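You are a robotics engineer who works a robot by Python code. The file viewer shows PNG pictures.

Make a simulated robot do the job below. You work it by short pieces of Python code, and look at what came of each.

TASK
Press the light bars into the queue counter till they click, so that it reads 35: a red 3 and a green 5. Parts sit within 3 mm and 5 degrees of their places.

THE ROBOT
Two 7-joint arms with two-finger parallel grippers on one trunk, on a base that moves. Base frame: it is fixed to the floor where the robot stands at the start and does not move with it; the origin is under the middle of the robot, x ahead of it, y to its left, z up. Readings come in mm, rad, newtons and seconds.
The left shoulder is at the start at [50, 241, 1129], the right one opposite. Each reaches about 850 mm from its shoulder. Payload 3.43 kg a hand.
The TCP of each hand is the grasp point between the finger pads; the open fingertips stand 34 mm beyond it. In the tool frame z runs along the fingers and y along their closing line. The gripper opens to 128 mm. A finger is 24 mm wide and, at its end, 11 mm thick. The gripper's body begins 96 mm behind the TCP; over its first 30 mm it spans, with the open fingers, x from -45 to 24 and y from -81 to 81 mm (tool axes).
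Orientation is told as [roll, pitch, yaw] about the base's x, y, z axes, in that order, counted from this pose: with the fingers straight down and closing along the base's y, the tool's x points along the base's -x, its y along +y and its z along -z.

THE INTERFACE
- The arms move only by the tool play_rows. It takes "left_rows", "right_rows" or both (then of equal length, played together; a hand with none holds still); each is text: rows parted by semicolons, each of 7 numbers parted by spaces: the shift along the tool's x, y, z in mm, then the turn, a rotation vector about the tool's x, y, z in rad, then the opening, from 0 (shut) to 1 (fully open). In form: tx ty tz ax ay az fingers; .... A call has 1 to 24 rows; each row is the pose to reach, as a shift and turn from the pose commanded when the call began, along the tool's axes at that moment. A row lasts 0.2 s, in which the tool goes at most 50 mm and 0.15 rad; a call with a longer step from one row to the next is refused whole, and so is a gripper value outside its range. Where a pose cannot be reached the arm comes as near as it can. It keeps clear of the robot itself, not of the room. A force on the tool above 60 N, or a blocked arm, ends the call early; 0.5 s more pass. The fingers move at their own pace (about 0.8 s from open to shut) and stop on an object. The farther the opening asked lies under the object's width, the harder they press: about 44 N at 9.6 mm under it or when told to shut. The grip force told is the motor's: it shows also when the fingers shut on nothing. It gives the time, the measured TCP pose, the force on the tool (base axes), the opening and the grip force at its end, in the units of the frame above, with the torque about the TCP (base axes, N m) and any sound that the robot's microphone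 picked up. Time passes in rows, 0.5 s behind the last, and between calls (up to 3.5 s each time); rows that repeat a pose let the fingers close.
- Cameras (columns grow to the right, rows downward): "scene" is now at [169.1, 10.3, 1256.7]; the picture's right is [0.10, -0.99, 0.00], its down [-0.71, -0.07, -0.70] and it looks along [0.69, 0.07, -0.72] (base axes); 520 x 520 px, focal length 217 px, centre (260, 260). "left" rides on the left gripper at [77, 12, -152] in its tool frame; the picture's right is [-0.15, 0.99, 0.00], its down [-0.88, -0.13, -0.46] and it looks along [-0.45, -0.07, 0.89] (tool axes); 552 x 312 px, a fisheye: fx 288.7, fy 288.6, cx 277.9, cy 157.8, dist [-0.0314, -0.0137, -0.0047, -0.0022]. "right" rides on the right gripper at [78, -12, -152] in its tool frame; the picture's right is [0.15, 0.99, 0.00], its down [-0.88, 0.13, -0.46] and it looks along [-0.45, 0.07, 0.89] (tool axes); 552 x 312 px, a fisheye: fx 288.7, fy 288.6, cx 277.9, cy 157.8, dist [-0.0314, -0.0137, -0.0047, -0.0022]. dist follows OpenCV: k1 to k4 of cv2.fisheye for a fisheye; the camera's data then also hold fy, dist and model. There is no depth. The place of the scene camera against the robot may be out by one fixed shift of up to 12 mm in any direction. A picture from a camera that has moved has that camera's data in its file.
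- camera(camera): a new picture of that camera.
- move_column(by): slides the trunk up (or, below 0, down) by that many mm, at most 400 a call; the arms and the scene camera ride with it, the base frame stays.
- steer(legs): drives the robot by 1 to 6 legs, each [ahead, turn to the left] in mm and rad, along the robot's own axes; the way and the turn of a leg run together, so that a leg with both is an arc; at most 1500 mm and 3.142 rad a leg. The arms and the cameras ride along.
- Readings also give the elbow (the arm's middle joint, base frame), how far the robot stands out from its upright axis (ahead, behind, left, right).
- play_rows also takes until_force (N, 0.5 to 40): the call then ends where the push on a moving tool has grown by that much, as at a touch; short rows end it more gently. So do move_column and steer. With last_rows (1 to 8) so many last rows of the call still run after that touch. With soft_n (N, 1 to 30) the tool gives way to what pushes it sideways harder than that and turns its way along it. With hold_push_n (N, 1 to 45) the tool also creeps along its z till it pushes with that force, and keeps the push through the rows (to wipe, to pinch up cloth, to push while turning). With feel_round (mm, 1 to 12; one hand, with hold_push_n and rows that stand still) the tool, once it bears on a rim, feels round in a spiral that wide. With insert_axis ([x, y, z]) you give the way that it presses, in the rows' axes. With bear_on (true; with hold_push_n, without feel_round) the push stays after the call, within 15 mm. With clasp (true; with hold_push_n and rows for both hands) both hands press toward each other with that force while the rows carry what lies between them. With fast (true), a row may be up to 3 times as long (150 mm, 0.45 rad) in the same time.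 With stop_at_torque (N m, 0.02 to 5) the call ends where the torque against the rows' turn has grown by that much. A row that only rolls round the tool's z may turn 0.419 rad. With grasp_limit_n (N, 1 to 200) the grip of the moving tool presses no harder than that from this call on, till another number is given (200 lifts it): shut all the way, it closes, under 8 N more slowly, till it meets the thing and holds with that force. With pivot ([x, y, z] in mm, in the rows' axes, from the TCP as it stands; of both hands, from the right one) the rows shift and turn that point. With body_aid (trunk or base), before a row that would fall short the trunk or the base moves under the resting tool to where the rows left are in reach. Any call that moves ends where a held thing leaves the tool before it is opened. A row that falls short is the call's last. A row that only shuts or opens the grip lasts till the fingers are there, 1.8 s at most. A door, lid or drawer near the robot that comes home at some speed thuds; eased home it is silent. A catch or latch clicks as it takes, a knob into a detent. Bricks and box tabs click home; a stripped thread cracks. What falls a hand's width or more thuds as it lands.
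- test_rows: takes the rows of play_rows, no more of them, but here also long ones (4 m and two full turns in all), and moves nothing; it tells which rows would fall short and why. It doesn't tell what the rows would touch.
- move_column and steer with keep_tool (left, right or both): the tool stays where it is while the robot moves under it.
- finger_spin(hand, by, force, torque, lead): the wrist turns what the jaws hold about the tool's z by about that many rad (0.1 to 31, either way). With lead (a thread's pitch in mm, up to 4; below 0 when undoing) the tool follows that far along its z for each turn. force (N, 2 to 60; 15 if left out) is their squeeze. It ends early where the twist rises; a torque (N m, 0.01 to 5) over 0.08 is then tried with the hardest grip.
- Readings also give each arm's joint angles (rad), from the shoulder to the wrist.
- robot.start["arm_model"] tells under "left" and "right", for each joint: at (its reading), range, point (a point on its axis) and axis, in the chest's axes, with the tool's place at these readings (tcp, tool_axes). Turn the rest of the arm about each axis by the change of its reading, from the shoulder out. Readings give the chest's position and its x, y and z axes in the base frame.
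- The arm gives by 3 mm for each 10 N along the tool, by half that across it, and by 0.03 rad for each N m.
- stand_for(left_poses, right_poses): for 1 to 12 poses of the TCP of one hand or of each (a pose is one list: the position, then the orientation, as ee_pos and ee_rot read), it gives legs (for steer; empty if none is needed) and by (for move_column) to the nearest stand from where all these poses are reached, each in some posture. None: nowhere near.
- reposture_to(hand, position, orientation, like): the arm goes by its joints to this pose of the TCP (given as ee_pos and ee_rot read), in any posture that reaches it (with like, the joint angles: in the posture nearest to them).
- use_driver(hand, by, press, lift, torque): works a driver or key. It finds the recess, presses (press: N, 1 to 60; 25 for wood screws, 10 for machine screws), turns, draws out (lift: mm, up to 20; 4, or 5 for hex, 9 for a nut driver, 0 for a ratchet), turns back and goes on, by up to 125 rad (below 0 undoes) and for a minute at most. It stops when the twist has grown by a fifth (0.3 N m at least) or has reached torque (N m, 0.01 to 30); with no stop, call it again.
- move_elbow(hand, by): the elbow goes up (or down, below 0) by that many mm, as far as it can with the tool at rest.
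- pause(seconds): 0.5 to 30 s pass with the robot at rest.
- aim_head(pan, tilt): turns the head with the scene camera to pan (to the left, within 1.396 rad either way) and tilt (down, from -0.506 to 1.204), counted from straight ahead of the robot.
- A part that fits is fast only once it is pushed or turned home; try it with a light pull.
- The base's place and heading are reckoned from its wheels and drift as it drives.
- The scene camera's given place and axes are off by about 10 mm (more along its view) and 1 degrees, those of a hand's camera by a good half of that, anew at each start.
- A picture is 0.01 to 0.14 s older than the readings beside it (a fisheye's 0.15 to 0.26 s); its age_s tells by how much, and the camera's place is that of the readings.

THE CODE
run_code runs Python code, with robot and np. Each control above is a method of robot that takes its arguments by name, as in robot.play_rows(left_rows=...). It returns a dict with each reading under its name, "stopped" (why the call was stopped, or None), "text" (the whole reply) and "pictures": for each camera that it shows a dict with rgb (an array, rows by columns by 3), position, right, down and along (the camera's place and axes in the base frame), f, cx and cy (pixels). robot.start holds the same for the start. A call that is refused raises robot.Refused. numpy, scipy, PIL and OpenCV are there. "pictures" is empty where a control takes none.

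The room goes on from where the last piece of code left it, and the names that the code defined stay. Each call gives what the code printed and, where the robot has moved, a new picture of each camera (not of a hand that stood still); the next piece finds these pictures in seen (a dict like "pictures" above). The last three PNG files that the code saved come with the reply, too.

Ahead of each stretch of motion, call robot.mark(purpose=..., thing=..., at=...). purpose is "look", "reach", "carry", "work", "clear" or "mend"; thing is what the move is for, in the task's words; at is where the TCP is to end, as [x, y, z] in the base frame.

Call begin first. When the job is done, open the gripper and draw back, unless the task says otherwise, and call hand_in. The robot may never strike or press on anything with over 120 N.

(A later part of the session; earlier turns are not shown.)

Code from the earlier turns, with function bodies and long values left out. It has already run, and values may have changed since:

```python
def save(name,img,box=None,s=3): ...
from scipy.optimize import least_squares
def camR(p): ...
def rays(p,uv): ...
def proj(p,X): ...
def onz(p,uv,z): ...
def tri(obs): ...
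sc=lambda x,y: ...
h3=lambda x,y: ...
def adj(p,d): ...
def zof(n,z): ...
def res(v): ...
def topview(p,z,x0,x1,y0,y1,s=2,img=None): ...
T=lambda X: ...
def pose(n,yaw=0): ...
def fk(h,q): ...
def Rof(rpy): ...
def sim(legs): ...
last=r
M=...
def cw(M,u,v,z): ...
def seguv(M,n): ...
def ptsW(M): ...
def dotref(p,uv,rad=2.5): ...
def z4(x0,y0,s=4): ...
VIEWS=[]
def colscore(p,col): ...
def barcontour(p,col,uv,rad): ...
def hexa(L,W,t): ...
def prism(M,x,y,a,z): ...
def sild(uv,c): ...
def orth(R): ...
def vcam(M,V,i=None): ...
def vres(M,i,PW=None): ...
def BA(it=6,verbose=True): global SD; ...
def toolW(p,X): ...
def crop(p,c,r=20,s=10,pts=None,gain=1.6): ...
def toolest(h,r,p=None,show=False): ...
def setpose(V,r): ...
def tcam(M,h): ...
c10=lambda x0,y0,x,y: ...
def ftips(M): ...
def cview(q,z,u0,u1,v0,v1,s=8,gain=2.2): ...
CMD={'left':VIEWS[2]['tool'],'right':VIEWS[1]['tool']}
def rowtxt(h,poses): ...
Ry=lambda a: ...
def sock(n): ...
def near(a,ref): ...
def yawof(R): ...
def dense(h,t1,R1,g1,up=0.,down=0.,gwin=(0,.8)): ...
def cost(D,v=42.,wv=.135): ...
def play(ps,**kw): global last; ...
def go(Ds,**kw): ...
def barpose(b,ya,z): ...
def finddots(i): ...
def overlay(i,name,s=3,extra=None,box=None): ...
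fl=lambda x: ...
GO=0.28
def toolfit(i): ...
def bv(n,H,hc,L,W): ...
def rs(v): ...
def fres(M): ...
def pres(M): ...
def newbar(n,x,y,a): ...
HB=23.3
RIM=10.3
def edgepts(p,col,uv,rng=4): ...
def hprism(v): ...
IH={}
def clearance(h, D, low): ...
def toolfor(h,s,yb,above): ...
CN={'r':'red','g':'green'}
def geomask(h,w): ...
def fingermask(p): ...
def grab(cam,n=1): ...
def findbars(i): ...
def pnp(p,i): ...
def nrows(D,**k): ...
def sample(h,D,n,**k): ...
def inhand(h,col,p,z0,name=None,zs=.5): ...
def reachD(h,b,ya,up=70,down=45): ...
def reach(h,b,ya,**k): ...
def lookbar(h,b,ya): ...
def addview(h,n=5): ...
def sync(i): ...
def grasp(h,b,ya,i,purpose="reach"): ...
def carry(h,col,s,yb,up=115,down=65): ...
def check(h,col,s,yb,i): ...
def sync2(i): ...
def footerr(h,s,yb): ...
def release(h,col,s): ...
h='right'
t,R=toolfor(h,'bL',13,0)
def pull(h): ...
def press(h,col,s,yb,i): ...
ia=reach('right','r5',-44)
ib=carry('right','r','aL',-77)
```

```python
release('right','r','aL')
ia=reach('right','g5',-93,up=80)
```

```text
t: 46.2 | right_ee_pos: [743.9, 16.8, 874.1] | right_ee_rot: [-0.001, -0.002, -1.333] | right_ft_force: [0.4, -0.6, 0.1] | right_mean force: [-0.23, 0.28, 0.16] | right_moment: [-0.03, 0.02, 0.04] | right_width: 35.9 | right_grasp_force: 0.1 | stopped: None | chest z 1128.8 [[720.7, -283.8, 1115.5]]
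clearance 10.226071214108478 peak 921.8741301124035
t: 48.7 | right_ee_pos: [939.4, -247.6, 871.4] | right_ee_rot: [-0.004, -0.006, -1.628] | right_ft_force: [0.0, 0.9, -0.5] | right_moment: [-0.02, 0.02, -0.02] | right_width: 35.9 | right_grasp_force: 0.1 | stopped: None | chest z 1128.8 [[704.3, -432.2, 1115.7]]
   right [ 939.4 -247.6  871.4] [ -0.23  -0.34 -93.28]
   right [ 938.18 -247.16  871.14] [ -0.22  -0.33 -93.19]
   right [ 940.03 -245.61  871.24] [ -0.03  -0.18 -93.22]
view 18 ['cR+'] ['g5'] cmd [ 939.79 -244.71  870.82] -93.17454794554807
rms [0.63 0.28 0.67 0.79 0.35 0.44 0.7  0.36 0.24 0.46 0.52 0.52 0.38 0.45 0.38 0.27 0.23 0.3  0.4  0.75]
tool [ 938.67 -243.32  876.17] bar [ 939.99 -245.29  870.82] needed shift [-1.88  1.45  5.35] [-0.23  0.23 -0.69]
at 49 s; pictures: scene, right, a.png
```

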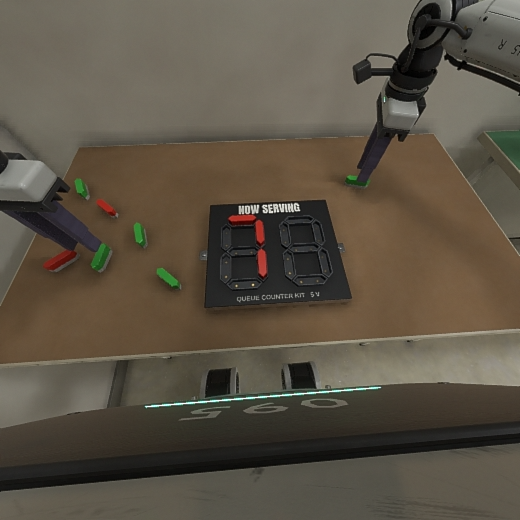

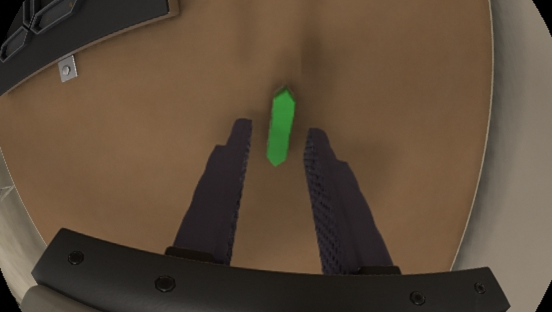

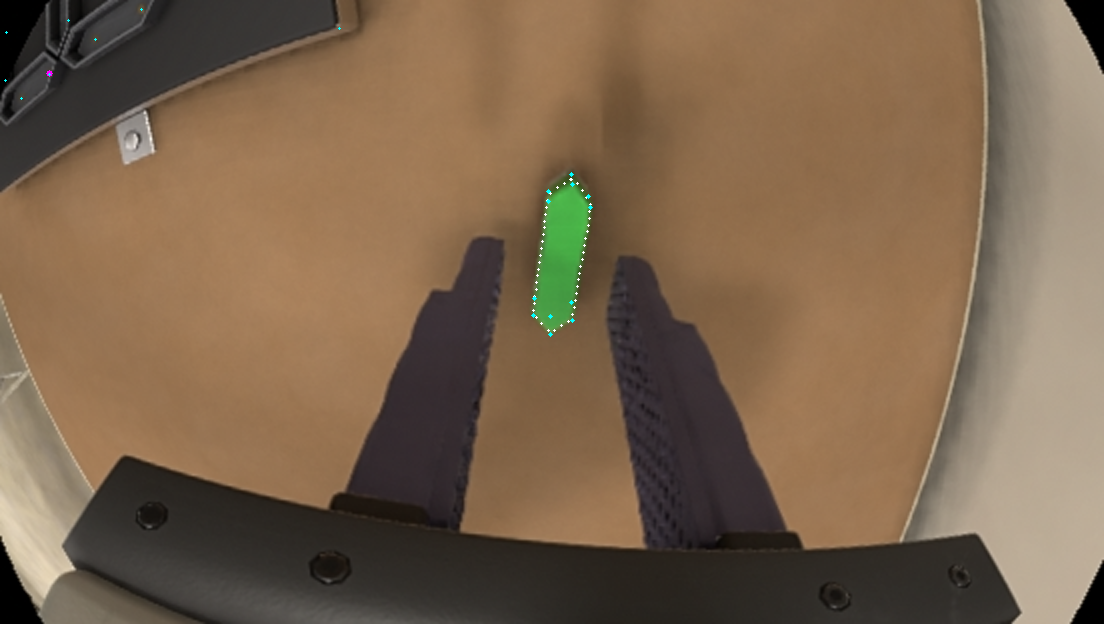

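```python
VIEWS[ia]['bars']={};VIEWS[ia]['pts']={}
grasp('right','g5',-93,ia)
ib=carry('right','g','aR',-77)
```

```text
t: 50.8 | right_ee_pos: [939.5, -244.4, 845.0] | right_ee_rot: [-0.003, 0.0, -1.614] | right_ft_force: [0.3, -0.2, -0.4] | right_mean force: [-0.21, 0.26, 0.15] | right_moment: [0.03, 0.03, 0.03] | right_width: 13.5 | right_grasp_force: 43.6 | stopped: None | chest z 1128.8 [[705.4, -427.9, 1107.1]]
grip at [ 939.72 -243.91  845.61] cmd [ 939.99 -245.29  846.32]
in hand x,y,ztop,deg [-5.78  0.78 27.67  0.25] rms 1.85 34
clearance 7.45592921976538 peak 937.2862864865858
t: 53.1 | right_ee_pos: [771.0, -98.9, 891.0] | right_ee_rot: [0.0, 0.001, -1.333] | right_ft_force: [0.5, -0.4, -0.2] | right_moment: [-0.03, 0.0, 0.0] | right_width: 13.5 | right_grasp_force: 43.8 | stopped: None | chest z 1128.5 [[716.6, -394.6, 1126.6]]
   right [771.  -98.9 891. ] [  0.     0.06 -76.38]
   right [770.8  -99.8  891.81] [  0.04   0.09 -76.42]
   right [ 770.46 -100.16  890.66] [  0.04   0.04 -76.41]
view 19 ['bR-', 'cR+', 'cR-', 'dR+', 'dR-', 'eR+', 'eR-', 'fR+', 'fR-', 'gR+', 'gR-'] [] cmd [771.62 -99.79 891.53] -76.31363510671703
rms [0.63 0.28 0.67 0.79 0.35 0.44 0.7  0.36 0.24 0.46 0.52 0.52 0.38 0.45 0.38 0.27 0.23 0.3  0.4  1.16 2.76]
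rms [0.63 0.28 0.67 0.79 0.35 0.44 0.7  0.35 0.24 0.46 0.51 0.51 0.38 0.45 0.38 0.27 0.23 0.31 0.4  0.   0.26]
in hand x,y,ztop,deg [-1.74  0.22 23.95 -0.16] rms 1.19 43
vis [771.5  -99.4  890.36] needed shift of bar foot [-4.46  0.46  2.5 ] turn [ 0.06 -0.1   0.42]
read [770.75 -99.62 891.15] needed shift of bar foot [-4.38  1.27  3.3 ] turn [ 0.03 -0.06  0.31]
at 53 s; pictures: scene, right, a.png
```

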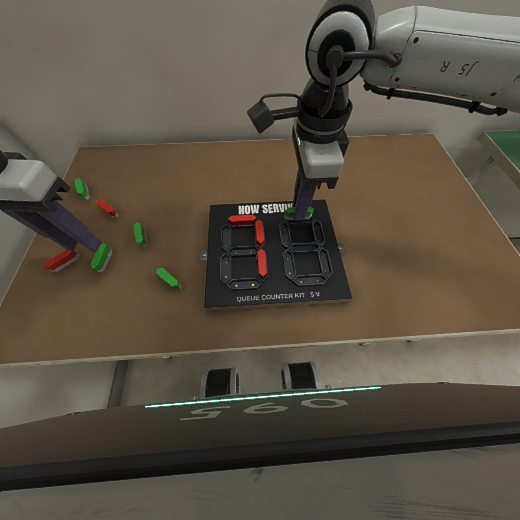

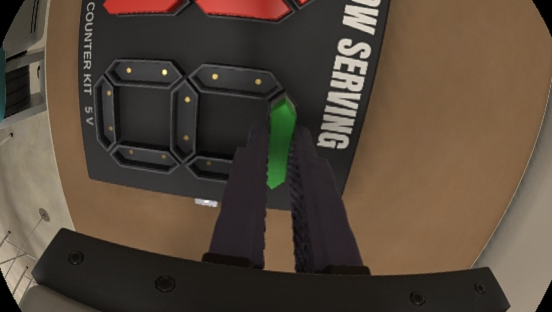

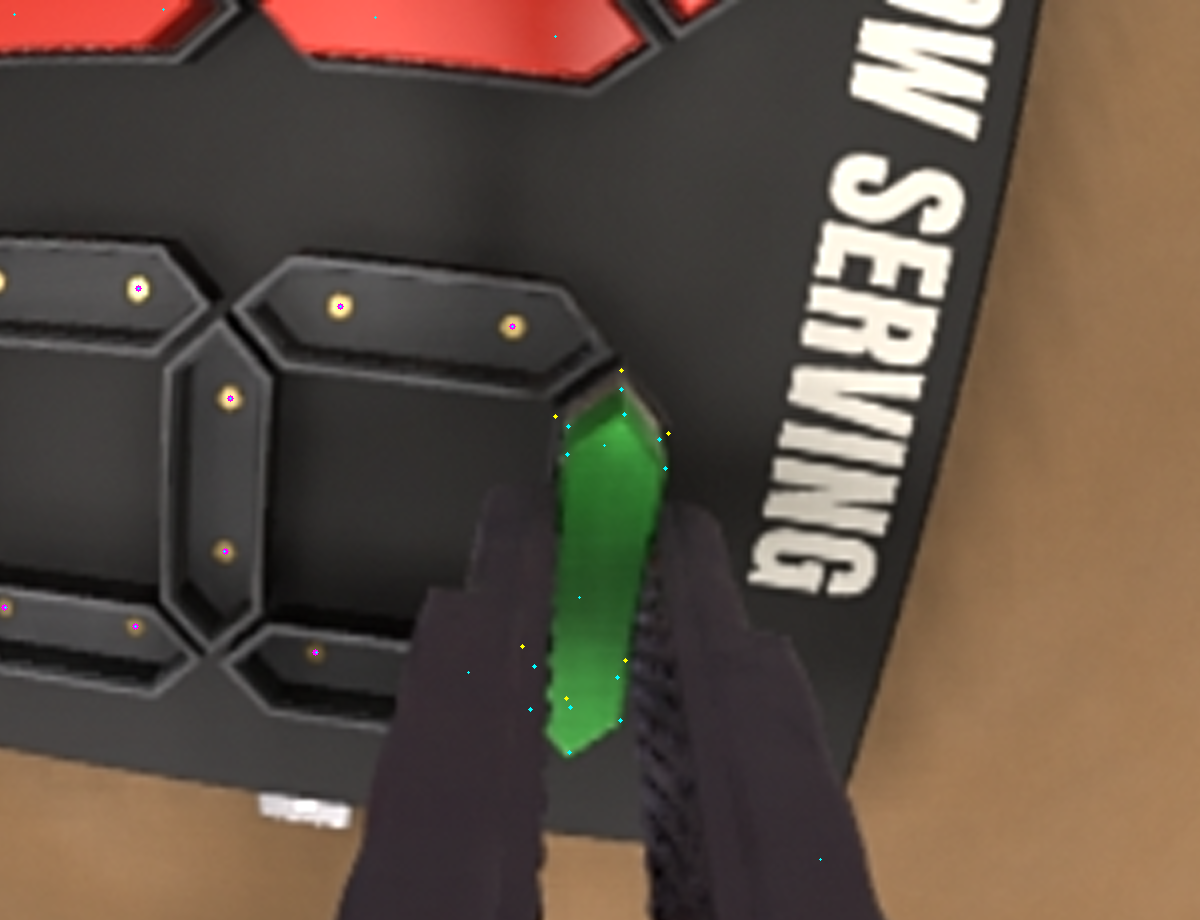

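```python
def inhand(h,col,p,z0,name=None,zs=.35):
    c=tcam(M,h);v=np.array([0,0,z0,0.])
    def rs(v):
        uv=proj(c,hprism(v));a=sild(uv,ct);b=sild(uv[:6],ct)
        return np.r_[np.where(abs(a)<abs(b),a,b),v[1]/1.,(v[2]-z0)/zs,v[3]/.003]
    for k,rng in enumerate((6,4,4)):
        ct=edgepts(p,col,proj(c,hprism(v)),rng)
        if k==0:
            xs=np.arange(-5,5,.25);v[0]=xs[np.argmin([np.minimum(abs(rs(np.r_[x,v[1:]])),1.5).sum() for x in xs])]
        so=least_squares(rs,v,loss='soft_l1');v=so.x
    print('in hand x,y,ztop,deg',v*[1,1,1,57.3],'rms',np.sqrt(np.mean(so.fun**2)).round(2),len(ct))
    return v
IH['right']=np.array([0,0,22.8,0]);check('right','g','aR',-77,ib)
```

```text
in hand x,y,ztop,deg [-1.27 -0.01 22.6  -0.1 ] rms 0.32 43
vis [771.5  -99.4  890.36] needed shift of bar foot [-4.93  0.68  3.85] turn [ 0.06 -0.1   0.35]
read [770.75 -99.62 891.15] needed shift of bar foot [-4.85  1.49  4.65] turn [ 0.03 -0.06  0.24]
at 53 s; pictures: a.png
```

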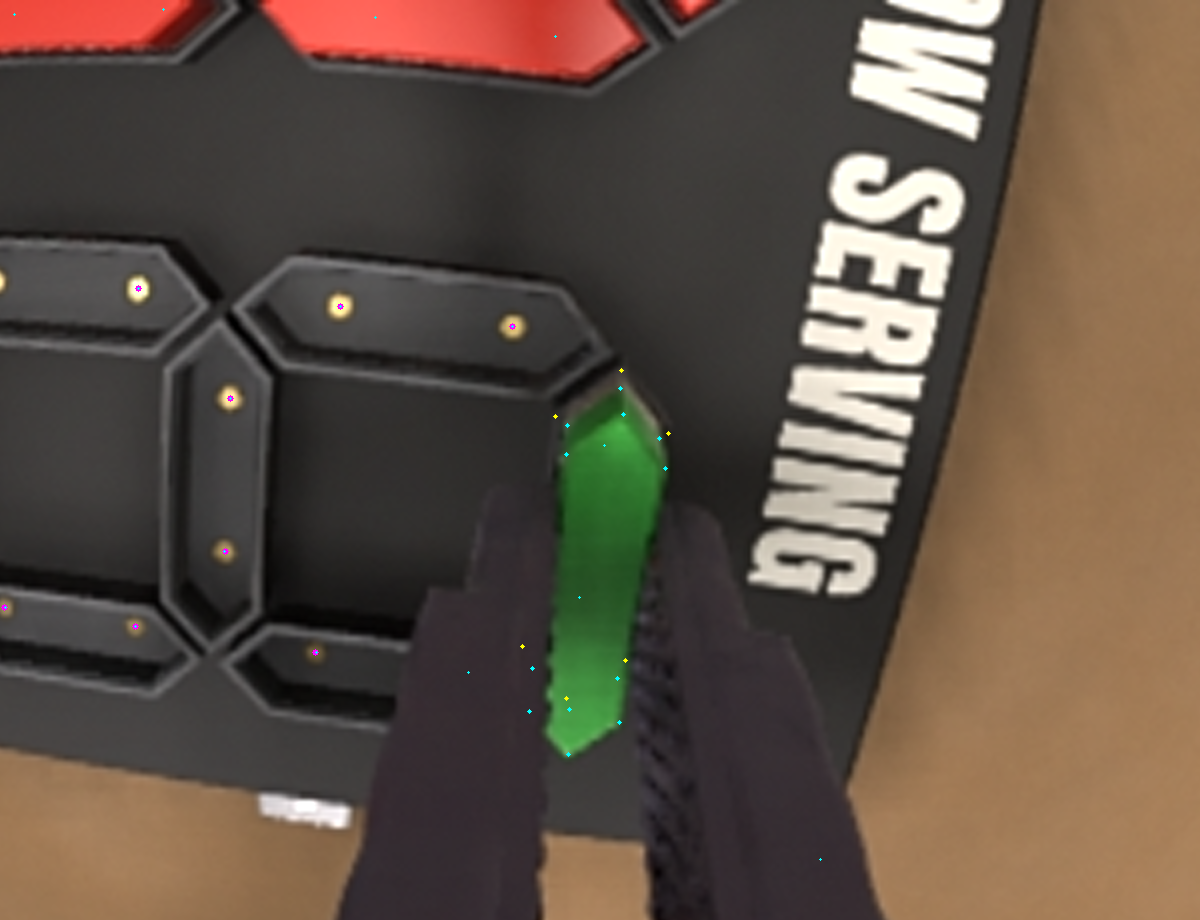

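```python
press('right','g','aR',-77,ib)
```

```text
err 5.116860794723278
t: 54.0 | right_ee_pos: [775.0, -105.1, 883.6] | right_ee_rot: [0.0, 0.001, -1.333] | right_ft_force: [0.0, 0.8, 0.4] | right_moment: [0.01, 0.0, 0.02] | right_width: 13.5 | right_grasp_force: 43.5 | stopped: None | chest z 1128.5 [[718.0, -401.4, 1119.2]]
   right [ 775.  -105.1  883.6] [  0.     0.06 -76.38]
   right [ 774.93 -104.82  884.01] [  0.09  -0.01 -76.47]
   right [ 774.   -104.21  883.55] [  0.01   0.04 -76.48]
view 20 ['bR-', 'cR+', 'cR-', 'dR+', 'dR-', 'eR+', 'eR-', 'fR+', 'fR-', 'gR+', 'gR-'] [] cmd [ 773.35 -103.93  883.  ] -76.638333631455
rms [0.63 0.28 0.67 0.79 0.35 0.44 0.7  0.35 0.24 0.46 0.51 0.51 0.38 0.45 0.38 0.27 0.23 0.31 0.4  0.   0.25 3.52]
in hand x,y,ztop,deg [-1.16  0.08 22.43 -0.09] rms 0.4 43
vis [ 775.04 -103.78  882.8 ] needed shift of bar foot [ 0.05 -1.88 -3.56] turn [ 0.07 -0.09  0.27]
read [ 774.64 -104.71  883.72] needed shift of bar foot [ 0.91 -1.25 -2.65] turn [ 0.03 -0.03  0.2 ]
err 1.798081296496671
t: 56.0 | right_ee_pos: [771.4, -103.5, 870.2] | right_ee_rot: [0.003, 0.001, -1.34] | right_ft_force: [-1.1, -1.8, 14.3] | right_moment: [-0.14, 0.01, 0.0] | right_width: 13.5 | right_grasp_force: 44.0 | heard: snap | stopped: None | chest z 1128.0 [[713.9, -397.5, 1115.3]]
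above seat 0.6600523291180025
t: 56.7 | right_ee_pos: [771.6, -103.4, 870.3] | right_ee_rot: [0.002, 0.001, -1.34] | right_ft_force: [1.1, 0.5, -3.4] | right_moment: [0.02, -0.04, 0.04] | right_width: 13.5 | right_grasp_force: 44.2 | stopped: None | chest z 1127.9 [[713.9, -397.5, 1115.3]]
pull -3.4 rose 0.06841093013008503
at 57 s; pictures: scene, right, a.png
```

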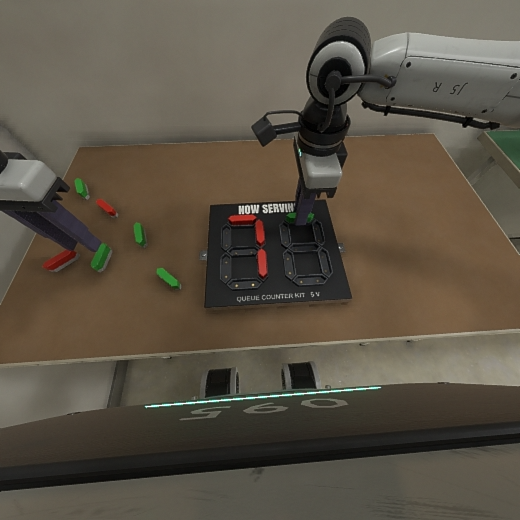

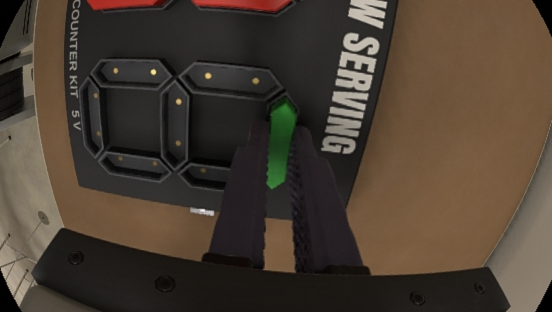

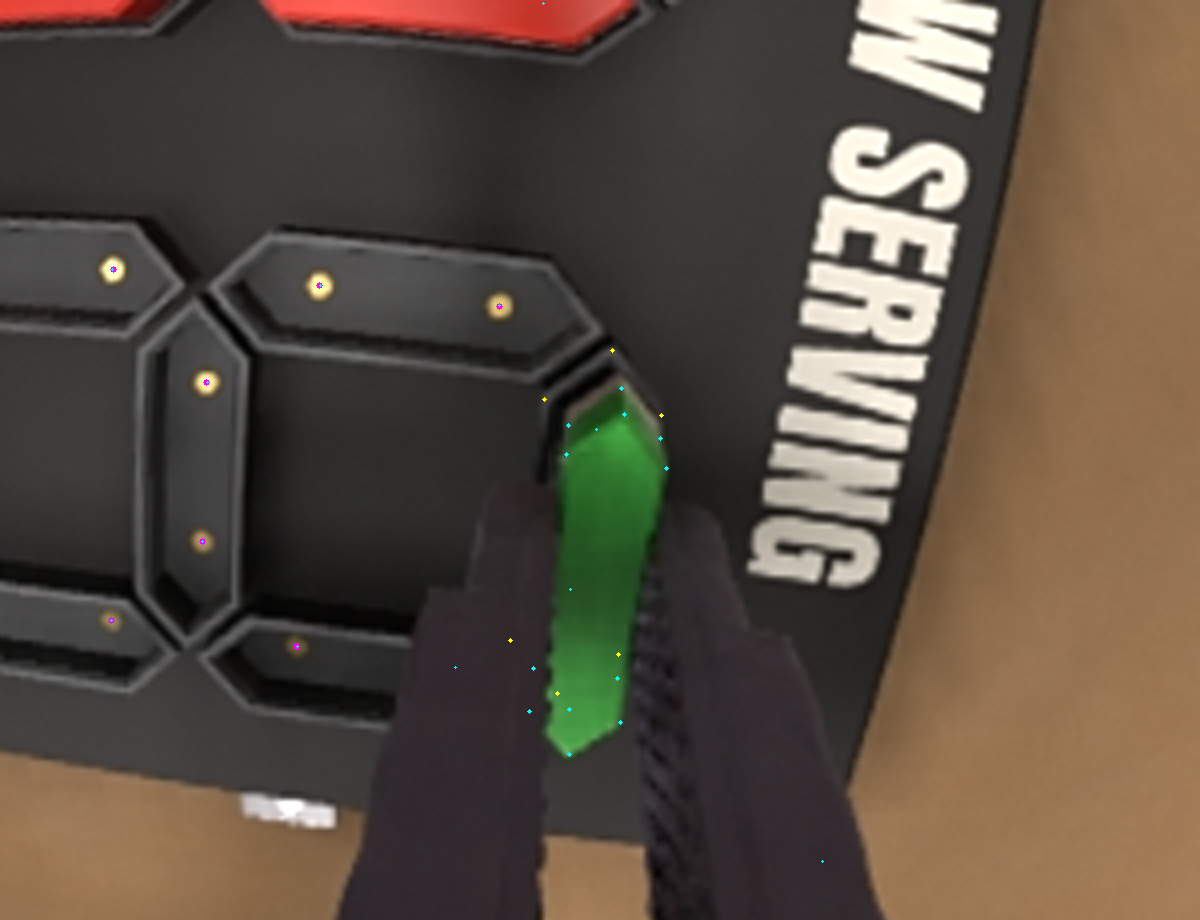

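```python
release('right','g','aR')
t=cw(M,0,-350,960.);D=dense('right',t,CMD['right'][1],1.,up=80,gwin=(.35,.9));print(clearance('right',D,0))
robot.mark(purpose="clear",thing="queue counter",at=fl(t))
go({'right':D})
ia=lookbar('left','g2',6)
```

```text
t: 57.9 | right_ee_pos: [771.6, -103.4, 870.5] | right_ee_rot: [0.002, 0.001, -1.34] | right_ft_force: [0.0, -0.7, 0.3] | right_mean force: [0.24, 0.42, -0.4] | right_moment: [0.0, 0.01, -0.02] | right_width: 35.6 | right_grasp_force: 0.1 | stopped: None | chest z 1128.2 [[713.9, -397.5, 1115.3]]
10.22343578610424
t: 60.4 | right_ee_pos: [767.8, -400.0, 958.3] | right_ee_rot: [0.003, -0.001, -1.34] | right_ft_force: [0.1, -0.2, 0.2] | right_moment: [0.01, 0.0, 0.02] | right_width: 128.0 | right_grasp_force: 0.1 | stopped: None | chest z 1128.2 [[555.9, -605.5, 1135.3]]
   left [616.4 297.8 896.6] [-0.17 -0.06  6.47]
   left [616.12 298.97 895.31] [-0.17 -0.11  6.46]
   left [616.7  295.6  894.92] [-0.47 -0.02  6.42]
view 21 ['dL+', 'dL-', 'gL+', 'gL-'] ['g1', 'g2', 'r1'] cmd [616.76 296.87 895.  ] 6.500760088327751
rms [0.64 0.28 0.67 0.79 0.35 0.44 0.7  0.35 0.23 0.46 0.51 0.52 0.38 0.45 0.38 0.27 0.23 0.31 0.39 0.   0.24 0.29 0.23]
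tool [616.32 298.   895.76] bar [618.76 297.41 870.88] needed shift [-2.34 -0.77 24.89] [-0.21  0.04  0.04]
at 60 s; pictures: scene, right, a.png
```

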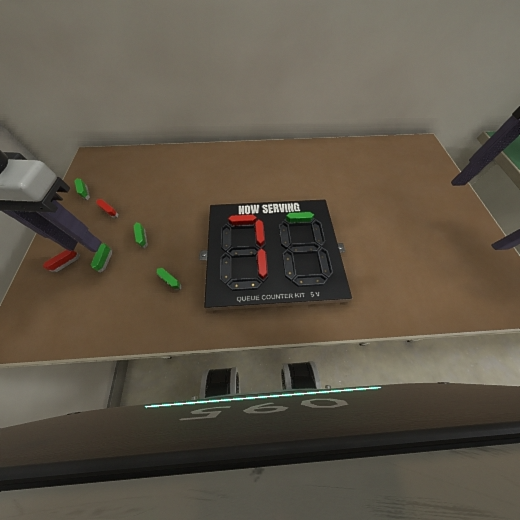

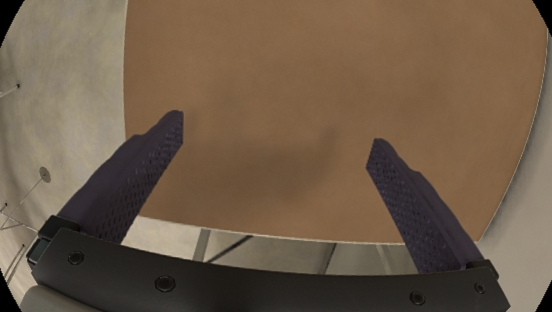

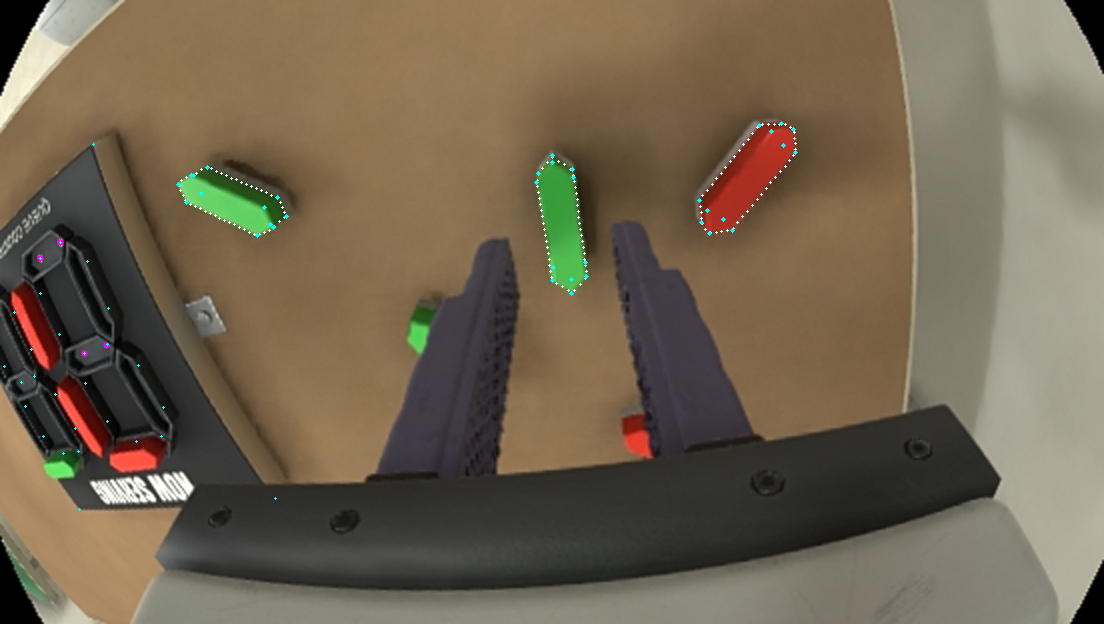

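```python
def midclear(h,D,low):
    m=(np.linalg.norm(D[0][:,:2]-D[0][-1,:2],axis=1)>18)&(np.linalg.norm(D[0][:,:2]-D[0][0,:2],axis=1)>18)
    return clearance(h,tuple(a[m] for a in D),low)
def carry(h,col,s,yb,up=115,down=70):
    p=grab(h,4);t,R=toolest(h,last,p);print('grip at',t,'cmd',CMD[h][0])
    assert 11.5<last[h+'_width']<15.5 and abs(last[h+'_ft_force'][2])<6
    IH[h]=inhand(h,col,p,t[2]-M['zb'])
    t,R=toolfor(h,s,yb,RIM+5);D=dense(h,t,R,0.,up=up,down=down);c=clearance(h,D,IH[h][2]+HB);c2=midclear(h,D,IH[h][2]+HB);print('clearance',c,c2,'peak',D[0][:,2].max());assert c>4.5 and c2>14
    robot.mark(purpose="carry",thing=CN[col]+" light bar",at=fl(t))
    go({h:D});i=addview(h);BA(1,False);finddots(i);BA(1,False);check(h,col,s,yb,i);return i
grasp('left','g2',6,ia)
ib=carry('left','g','cR',13)
```

```text
t: 62.6 | left_ee_pos: [618.4, 298.1, 845.2] | left_ee_rot: [0.001, -0.003, 0.111] | left_ft_force: [-0.4, 0.4, 0.4] | left_moment: [-0.01, -0.01, -0.01] | left_width: 13.9 | left_grasp_force: 44.3 | stopped: None | chest z 1128.2 [[359.6, 442.8, 1112.5]]
grip at [619.01 298.04 845.77] cmd [618.76 297.41 846.38]
in hand x,y,ztop,deg [ 0.55 -0.14 22.73  0.04] rms 0.33 44
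clearance 6.56801495840898 28.5718653051199 peak 935.9908458244938
t: 66.1 | left_ee_pos: [677.1, -165.7, 884.4] | left_ee_rot: [0.002, -0.004, 0.233] | left_ft_force: [0.8, 0.1, -0.2] | left_moment: [0.02, -0.03, 0.01] | left_width: 13.9 | left_grasp_force: 43.9 | stopped: None | chest z 1127.7 [[605.1, 123.4, 1129.2]]
   left [ 677.1 -165.7  884.4] [ 0.11 -0.23 13.35]
   left [ 677.11 -166.77  884.36] [ 0.08 -0.17 13.28]
   left [ 675.19 -166.31  885.31] [ 0.18 -0.11 13.3 ]
view 22 ['bR+', 'bR-', 'dL+', 'dL-', 'dR+', 'dR-', 'eR+', 'eR-', 'fL-', 'fR+', 'fR-', 'gL+', 'gR+'] [] cmd [ 677.52 -165.02  885.7 ] 13.502711646280579
rms [0.64 0.28 0.67 0.79 0.35 0.44 0.7  0.35 0.23 0.46 0.51 0.52 0.38 0.45 0.38 0.27 0.23 0.31 0.39 0.   0.24 0.29 0.23 2.83]
rms [0.64 0.28 0.67 0.79 0.35 0.44 0.7  0.35 0.23 0.46 0.51 0.52 0.39 0.45 0.38 0.27 0.23 0.31 0.39 0.   0.23 0.29 0.23 0.51]
in hand x,y,ztop,deg [ 0.59 -0.06 22.59  0.01] rms 0.27 43
vis [ 677.64 -165.76  884.7 ] needed shift of bar foot [ 0.13  0.57 -1.86] turn [ 0.07  0.24 -0.14]
read [ 676.47 -166.26  884.69] needed shift of bar foot [-1.18  0.75 -1.86] turn [ 0.12  0.17 -0.15]
at 66 s; pictures: scene, left, a.png
```

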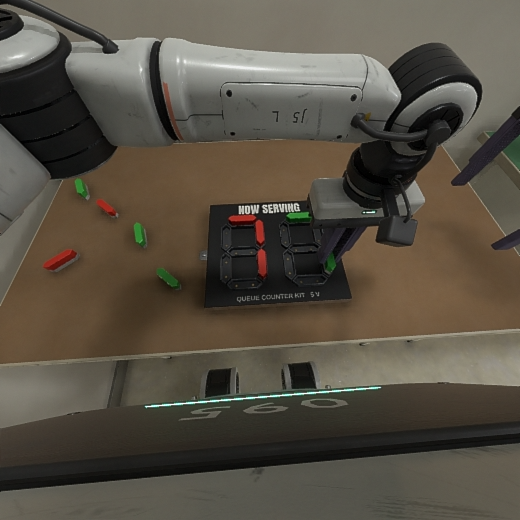

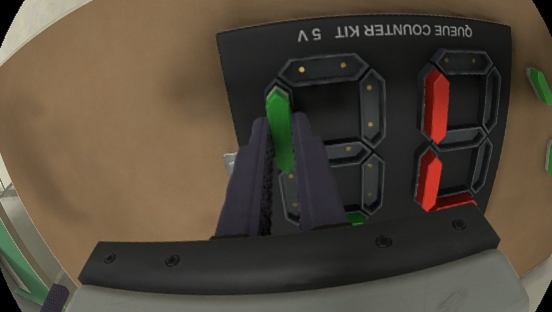

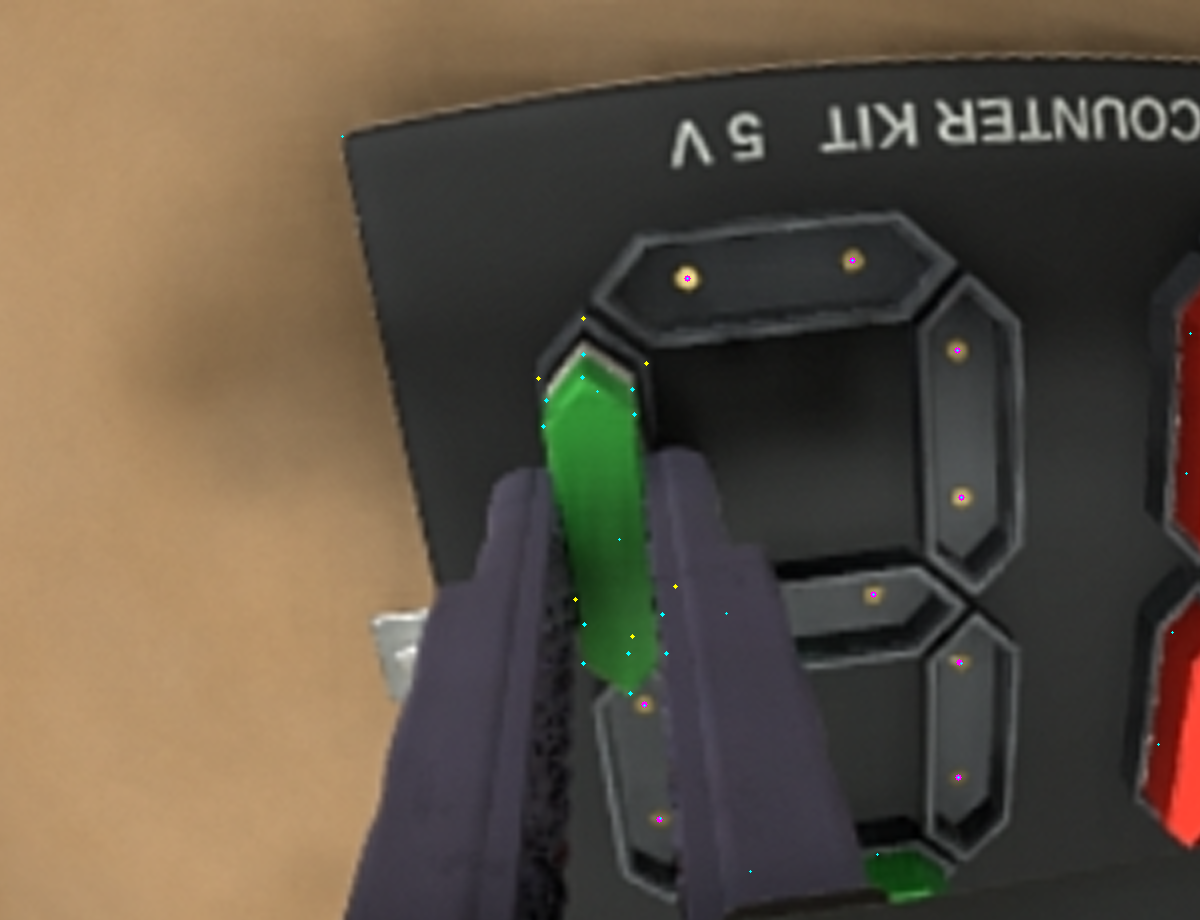

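```python
def pull(h):
    z0=toolest(h,last)[0][2];t,R=CMD[h];d=last[h+'_ft_force'][2]/1.9+2.9
    r=play({h:[(t+[0,0,z],R,0.) for z in(d*.55,d*.95,d)]})
    print('pull',r[h+'_ft_force'][2],'rose',toolest(h,last)[0][2]-z0);assert r[h+'_ft_force'][2]<-2.5
def reachD(h,b,ya,up=80,down=50):
    t,R=barpose(b,ya,M['zb']+M['fz']+14);D=dense(h,t,R,GO,up=up,down=down);c=clearance(h,D,0);c2=midclear(h,D,0);print('clearance',c,c2,'peak',D[0][:,2].max());assert c>6 and c2>14
    return D,t
press('left','g','cR',13,ib)
release('left','g','cR')
ia=reach('left','g3',31,up=90)
```

```text
err 0.7696262328638804
t: 68.3 | left_ee_pos: [676.8, -164.8, 871.0] | left_ee_rot: [-0.003, -0.001, 0.236] | left_ft_force: [-1.0, -0.3, 13.7] | left_moment: [0.02, -0.05, 0.02] | left_width: 13.9 | left_grasp_force: 43.8 | heard: snap | stopped: None | chest z 1129.0 [[609.2, 129.5, 1118.7]]
above seat 1.3970569169246119
t: 68.9 | left_ee_pos: [677.0, -164.8, 871.3] | left_ee_rot: [-0.004, 0.005, 0.236] | left_ft_force: [-0.7, -3.0, -6.4] | left_moment: [-0.12, -0.03, -0.01] | left_width: 13.9 | left_grasp_force: 44.1 | stopped: None | chest z 1128.7 [[609.2, 129.5, 1118.7]]
pull -6.4 rose 0.332152316268548
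t: 70.1 | left_ee_pos: [677.0, -164.7, 871.3] | left_ee_rot: [-0.004, 0.005, 0.238] | left_ft_force: [0.0, 0.7, -0.4] | left_mean force: [-0.23, -0.5, -0.11] | left_moment: [0.0, -0.03, -0.01] | left_width: 35.8 | left_grasp_force: 0.0 | stopped: None | chest z 1129.0 [[609.2, 129.5, 1118.7]]
clearance 8.975277184793605 20.93365988838582 peak 926.5336128610045
t: 73.1 | left_ee_pos: [683.3, 241.2, 870.8] | left_ee_rot: [0.001, 0.003, 0.54] | left_ft_force: [-0.3, -0.8, -0.3] | left_moment: [0.01, 0.01, -0.03] | left_width: 35.8 | left_grasp_force: 0.1 | stopped: None | chest z 1129.1 [[439.4, 413.9, 1116.7]]
   left [683.3 241.2 870.8] [ 0.06  0.17 30.94]
   left [682.99 241.82 871.08] [ 0.05  0.13 30.82]
   left [683.19 240.81 870.79] [-0.05  0.09 30.88]
view 23 ['fL+', 'fL-', 'gL+', 'gL-'] ['g3', 'r1'] cmd [685.93 240.63 870.88] 30.823959721003277
rms [0.64 0.28 0.67 0.79 0.35 0.44 0.7  0.35 0.22 0.46 0.51 0.52 0.39 0.45 0.38 0.27 0.23 0.31 0.39 0.   0.23 0.29 0.24 0.48 0.32]
tool [683.36 240.6  872.19] bar [685.87 240.59 870.89] needed shift [-2.15 -1.29  1.31] [-0.23 -0.19  0.13]
at 73 s; pictures: scene, left, a.png
```

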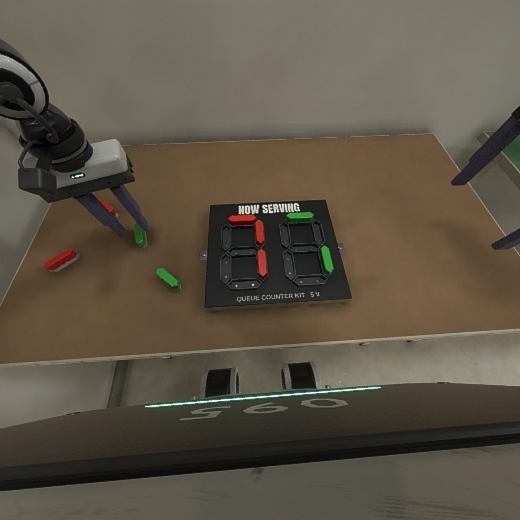

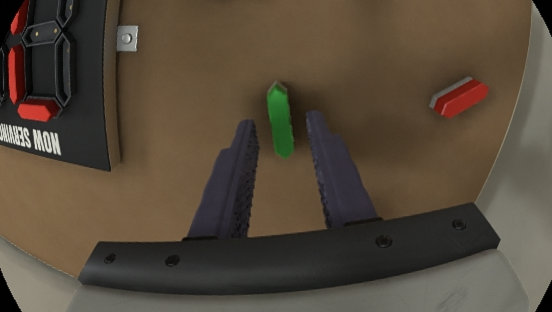

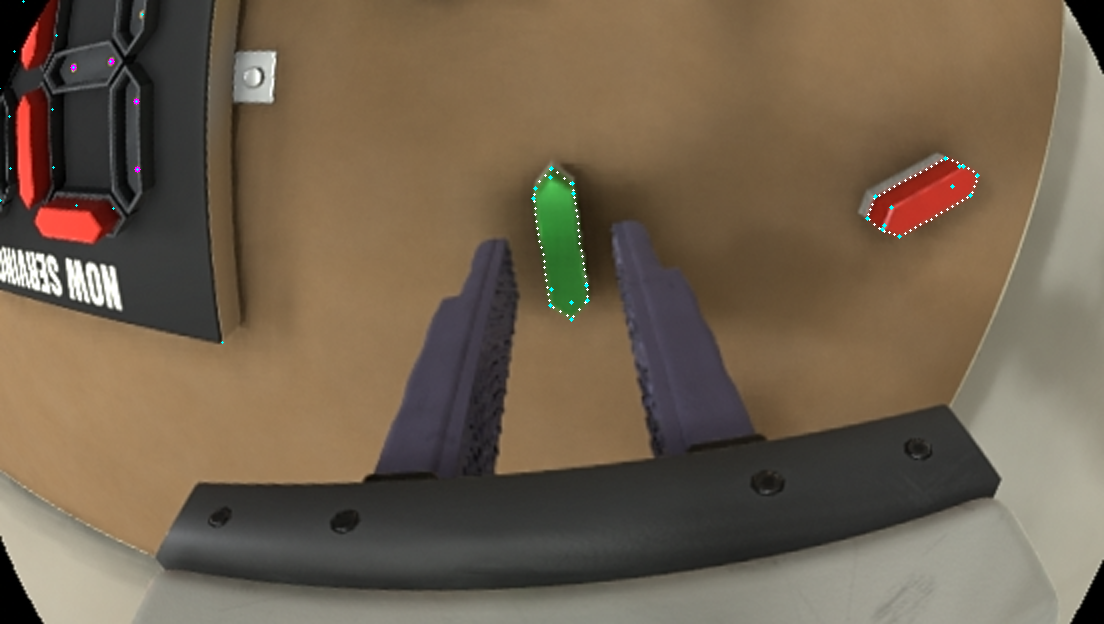

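```python
grasp('left','g3',31,ia)
ib=carry('left','g','fR',13,down=80)
```

```text
t: 75.1 | left_ee_pos: [686.9, 241.1, 845.9] | left_ee_rot: [0.003, 0.003, 0.54] | left_ft_force: [-0.4, 0.4, -1.0] | left_moment: [0.05, 0.03, 0.01] | left_width: 13.7 | left_grasp_force: 44.3 | stopped: None | chest z 1129.1 [[441.7, 411.9, 1109.9]]
grip at [687.46 240.95 846.42] cmd [685.87 240.59 846.39]
in hand x,y,ztop,deg [ 2.86  0.17 23.17  0.14] rms 0.81 48
clearance 6.79012678805384 28.87302232035621 peak 940.3437977320116
t: 78.0 | left_ee_pos: [735.7, -75.1, 885.5] | left_ee_rot: [0.002, 0.0, 0.239] | left_ft_force: [-0.1, 0.7, -0.2] | left_moment: [0.02, 0.01, 0.04] | left_width: 13.7 | left_grasp_force: 44.2 | stopped: None | chest z 1127.2 [[600.5, 193.4, 1124.8]]
   left [735.7 -75.1 885.5] [ 0.11  0.   13.69]
   left [735.12 -76.55 885.72] [ 0.08  0.02 13.62]
   left [734.99 -77.17 886.14] [-0.03  0.12 13.62]
view 24 ['bR+', 'bR-', 'eL+', 'eR+', 'fL+', 'fL-', 'gL+', 'gL-', 'gR+', 'gR-'] [] cmd [732.97 -78.19 886.14] 13.610249969655245
rms [0.64 0.28 0.67 0.79 0.35 0.44 0.7  0.35 0.22 0.46 0.51 0.52 0.39 0.45 0.38 0.27 0.23 0.31 0.39 0.   0.23 0.29 0.24 0.48 0.3  0.58]
rms [0.64 0.28 0.67 0.8  0.35 0.45 0.7  0.35 0.22 0.46 0.51 0.52 0.39 0.45 0.38 0.27 0.23 0.31 0.39 0.   0.23 0.28 0.24 0.48 0.3  0.18]
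in hand x,y,ztop,deg [ 2.32 -0.11 23.05  0.05] rms 0.27 48
vis [735.37 -76.34 885.5 ] needed shift of bar foot [ 3.29 -0.96 -1.52] turn [-0.01 -0.04  0.1 ]
read [735.27 -76.27 885.79] needed shift of bar foot [ 3.2  -1.09 -1.23] turn [ 0.06 -0.05  0.12]
at 78 s; pictures: scene, left, a.png
```

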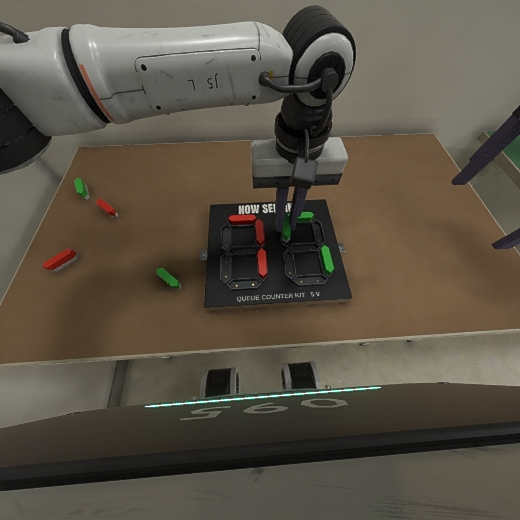

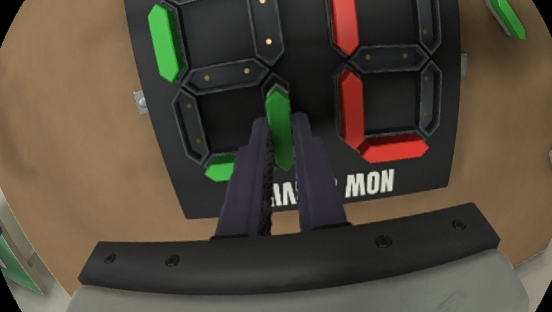

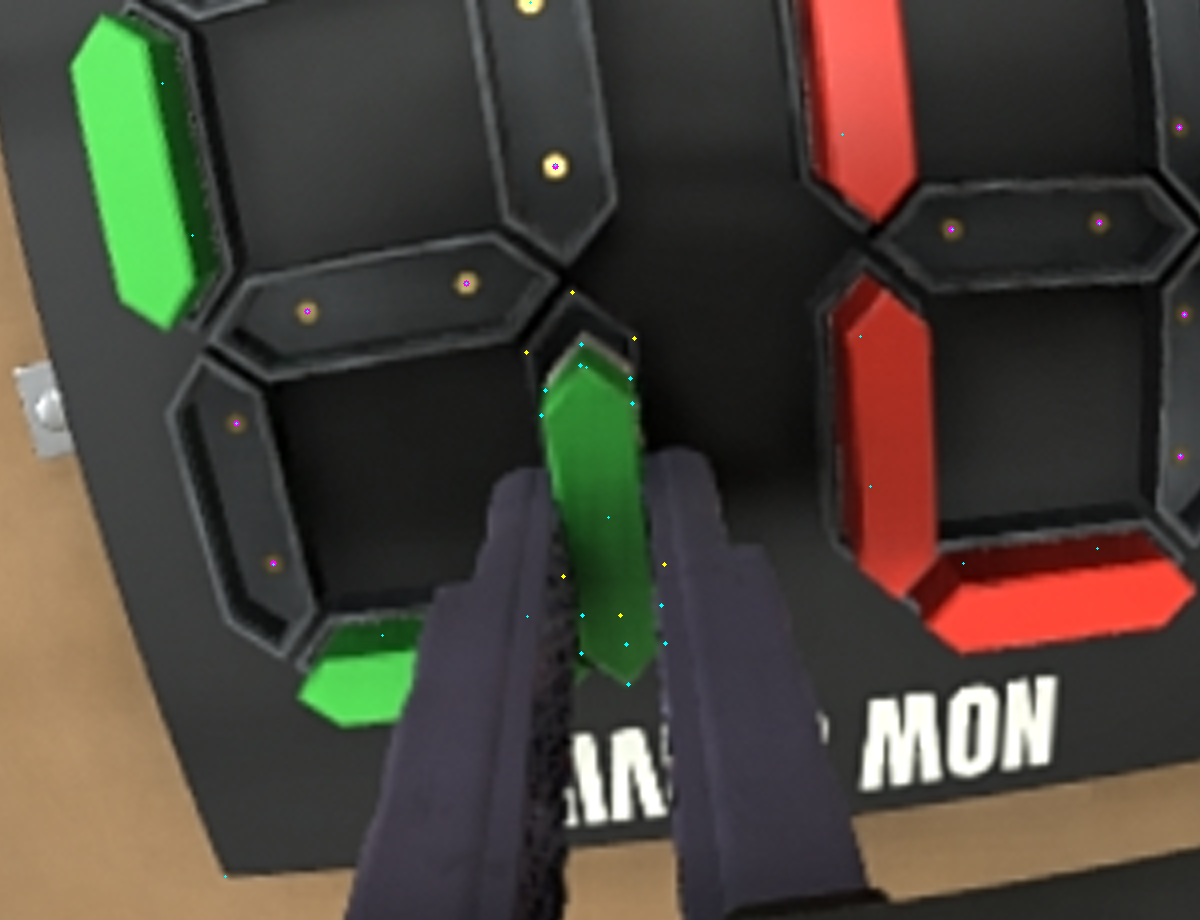

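```python
def sync(i):
    h=VIEWS[i]['cam'];t,R=VIEWS[i]['tool'];CMD[h]=(.4*t+.6*CMD[h][0],orth(.4*R+.6*CMD[h][1]))
press('left','g','fR',13,ib)
```

```text
err 3.458348883107835
t: 78.7 | left_ee_pos: [731.9, -78.2, 884.4] | left_ee_rot: [0.002, 0.0, 0.239] | left_ft_force: [0.5, -0.2, 0.5] | left_moment: [0.02, 0.0, 0.01] | left_width: 13.7 | left_grasp_force: 43.7 | stopped: None | chest z 1127.2 [[604.4, 193.7, 1124.3]]
   left [731.9 -78.2 884.4] [ 0.11  0.   13.69]
   left [732.45 -78.43 884.07] [ 0.1  -0.11 13.56]
   left [731.83 -78.29 884.58] [ 0.09  0.   13.48]
view 25 ['bR+', 'bR-', 'eL+', 'eR+', 'fL+', 'fL-', 'gL+', 'gL-', 'gR+', 'gR-'] [] cmd [732.37 -78.06 883.52] 13.52254213711325
rms [0.64 0.28 0.67 0.8  0.35 0.45 0.7  0.35 0.22 0.46 0.51 0.52 0.39 0.45 0.38 0.27 0.23 0.31 0.39 0.   0.23 0.28 0.24 0.48 0.3  0.18 2.09]
in hand x,y,ztop,deg [ 2.34 -0.08 22.84  0.02] rms 0.4 44
vis [732.91 -78.53 884.06] needed shift of bar foot [ 0.47  0.5  -2.76] turn [0.09 0.09 0.08]
read [732.06 -78.31 884.35] needed shift of bar foot [-0.35  0.08 -2.47] turn [0.1  0.04 0.09]
err 0.4260187784539782
t: 80.7 | left_ee_pos: [730.4, -77.8, 872.1] | left_ee_rot: [0.004, 0.0, 0.24] | left_ft_force: [-1.9, 3.9, 17.5] | left_moment: [0.12, 0.22, 0.0] | left_width: 13.7 | left_grasp_force: 44.3 | heard: snap | stopped: None | chest z 1126.9 [[604.0, 188.2, 1115.6]]
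above seat 1.2828286133778875
t: 81.7 | left_ee_pos: [730.9, -78.2, 872.6] | left_ee_rot: [0.006, 0.0, 0.238] | left_ft_force: [-1.6, 1.7, -6.7] | left_moment: [0.13, 0.01, 0.0] | left_width: 13.7 | left_grasp_force: 44.2 | stopped: None | chest z 1127.4 [[602.5, 193.1, 1118.6]]
pull -6.7 rose 1.359122376126379
at 82 s; pictures: scene, left, a.png
```

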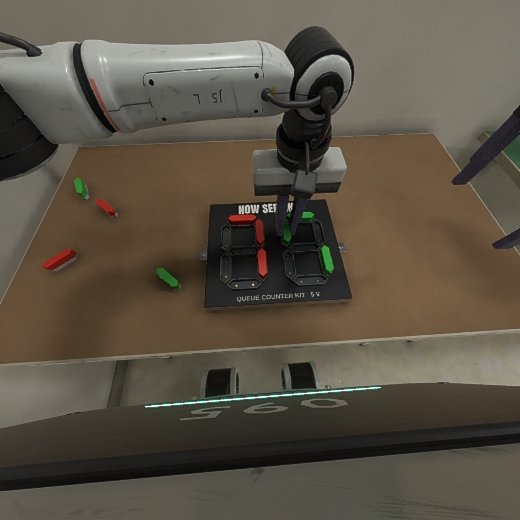

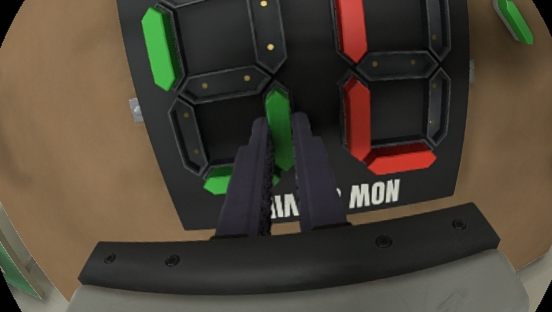

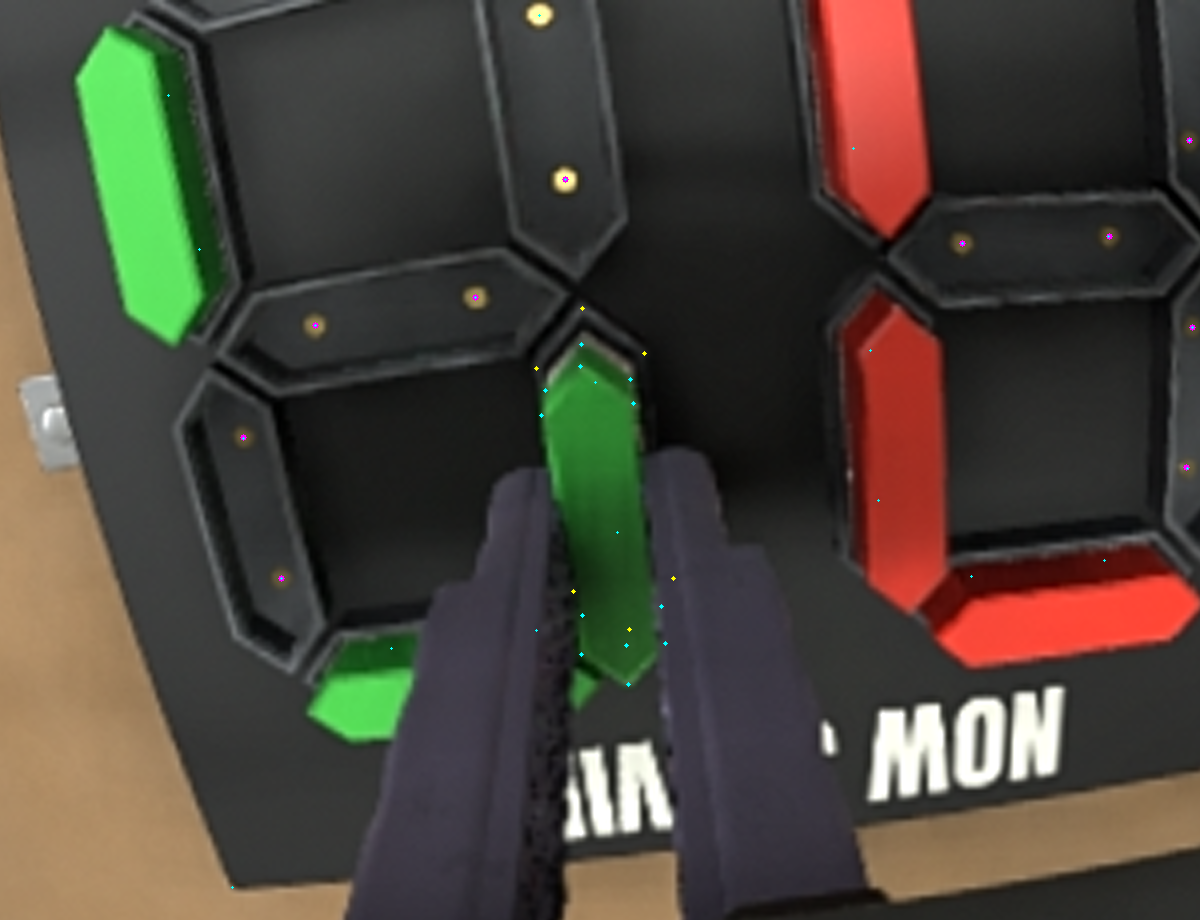

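```python
release('left','g','fR')
ia=reach('left','g4',40,up=100)
```

```text
t: 82.6 | left_ee_pos: [732.8, -78.9, 874.3] | left_ee_rot: [0.006, 0.0, 0.238] | left_ft_force: [0.3, -0.2, -0.3] | left_mean force: [-0.1, 0.27, -0.69] | left_moment: [0.0, 0.0, 0.0] | left_width: 35.6 | left_grasp_force: 0.0 | stopped: None | chest z 1127.6 [[602.5, 190.1, 1118.6]]
clearance 9.677146662399881 23.07661846333292 peak 932.2252187526959
t: 86.3 | left_ee_pos: [794.3, 444.5, 869.6] | left_ee_rot: [-0.001, 0.0, 0.694] | left_ft_force: [0.0, -0.3, 0.2] | left_moment: [-0.01, -0.02, 0.02] | left_width: 35.6 | left_grasp_force: 0.1 | stopped: None | chest z 1127.6 [[501.9, 367.5, 1113.5]]
   left [794.3 444.5 869.6] [-0.06  0.   39.77]
   left [793.35 444.93 869.1 ] [-0.06  0.09 39.73]
   left [792.34 444.5  870.21] [-0.14  0.09 39.73]
view 26 [] ['g4'] cmd [793.53 446.54 870.89] 39.87944776480102
rms [0.64 0.28 0.67 0.79 0.35 0.44 0.7  0.35 0.22 0.46 0.51 0.52 0.39 0.45 0.38 0.27 0.23 0.31 0.39 0.   0.23 0.28 0.24 0.48 0.3  0.18 0.23 0.21]
tool [792.51 444.89 869.51] bar [793.79 446.46 870.9 ] needed shift [-1.98  0.39 -1.39] [-0.05 -0.08  0.29]
at 86 s; pictures: scene, left, a.png
```

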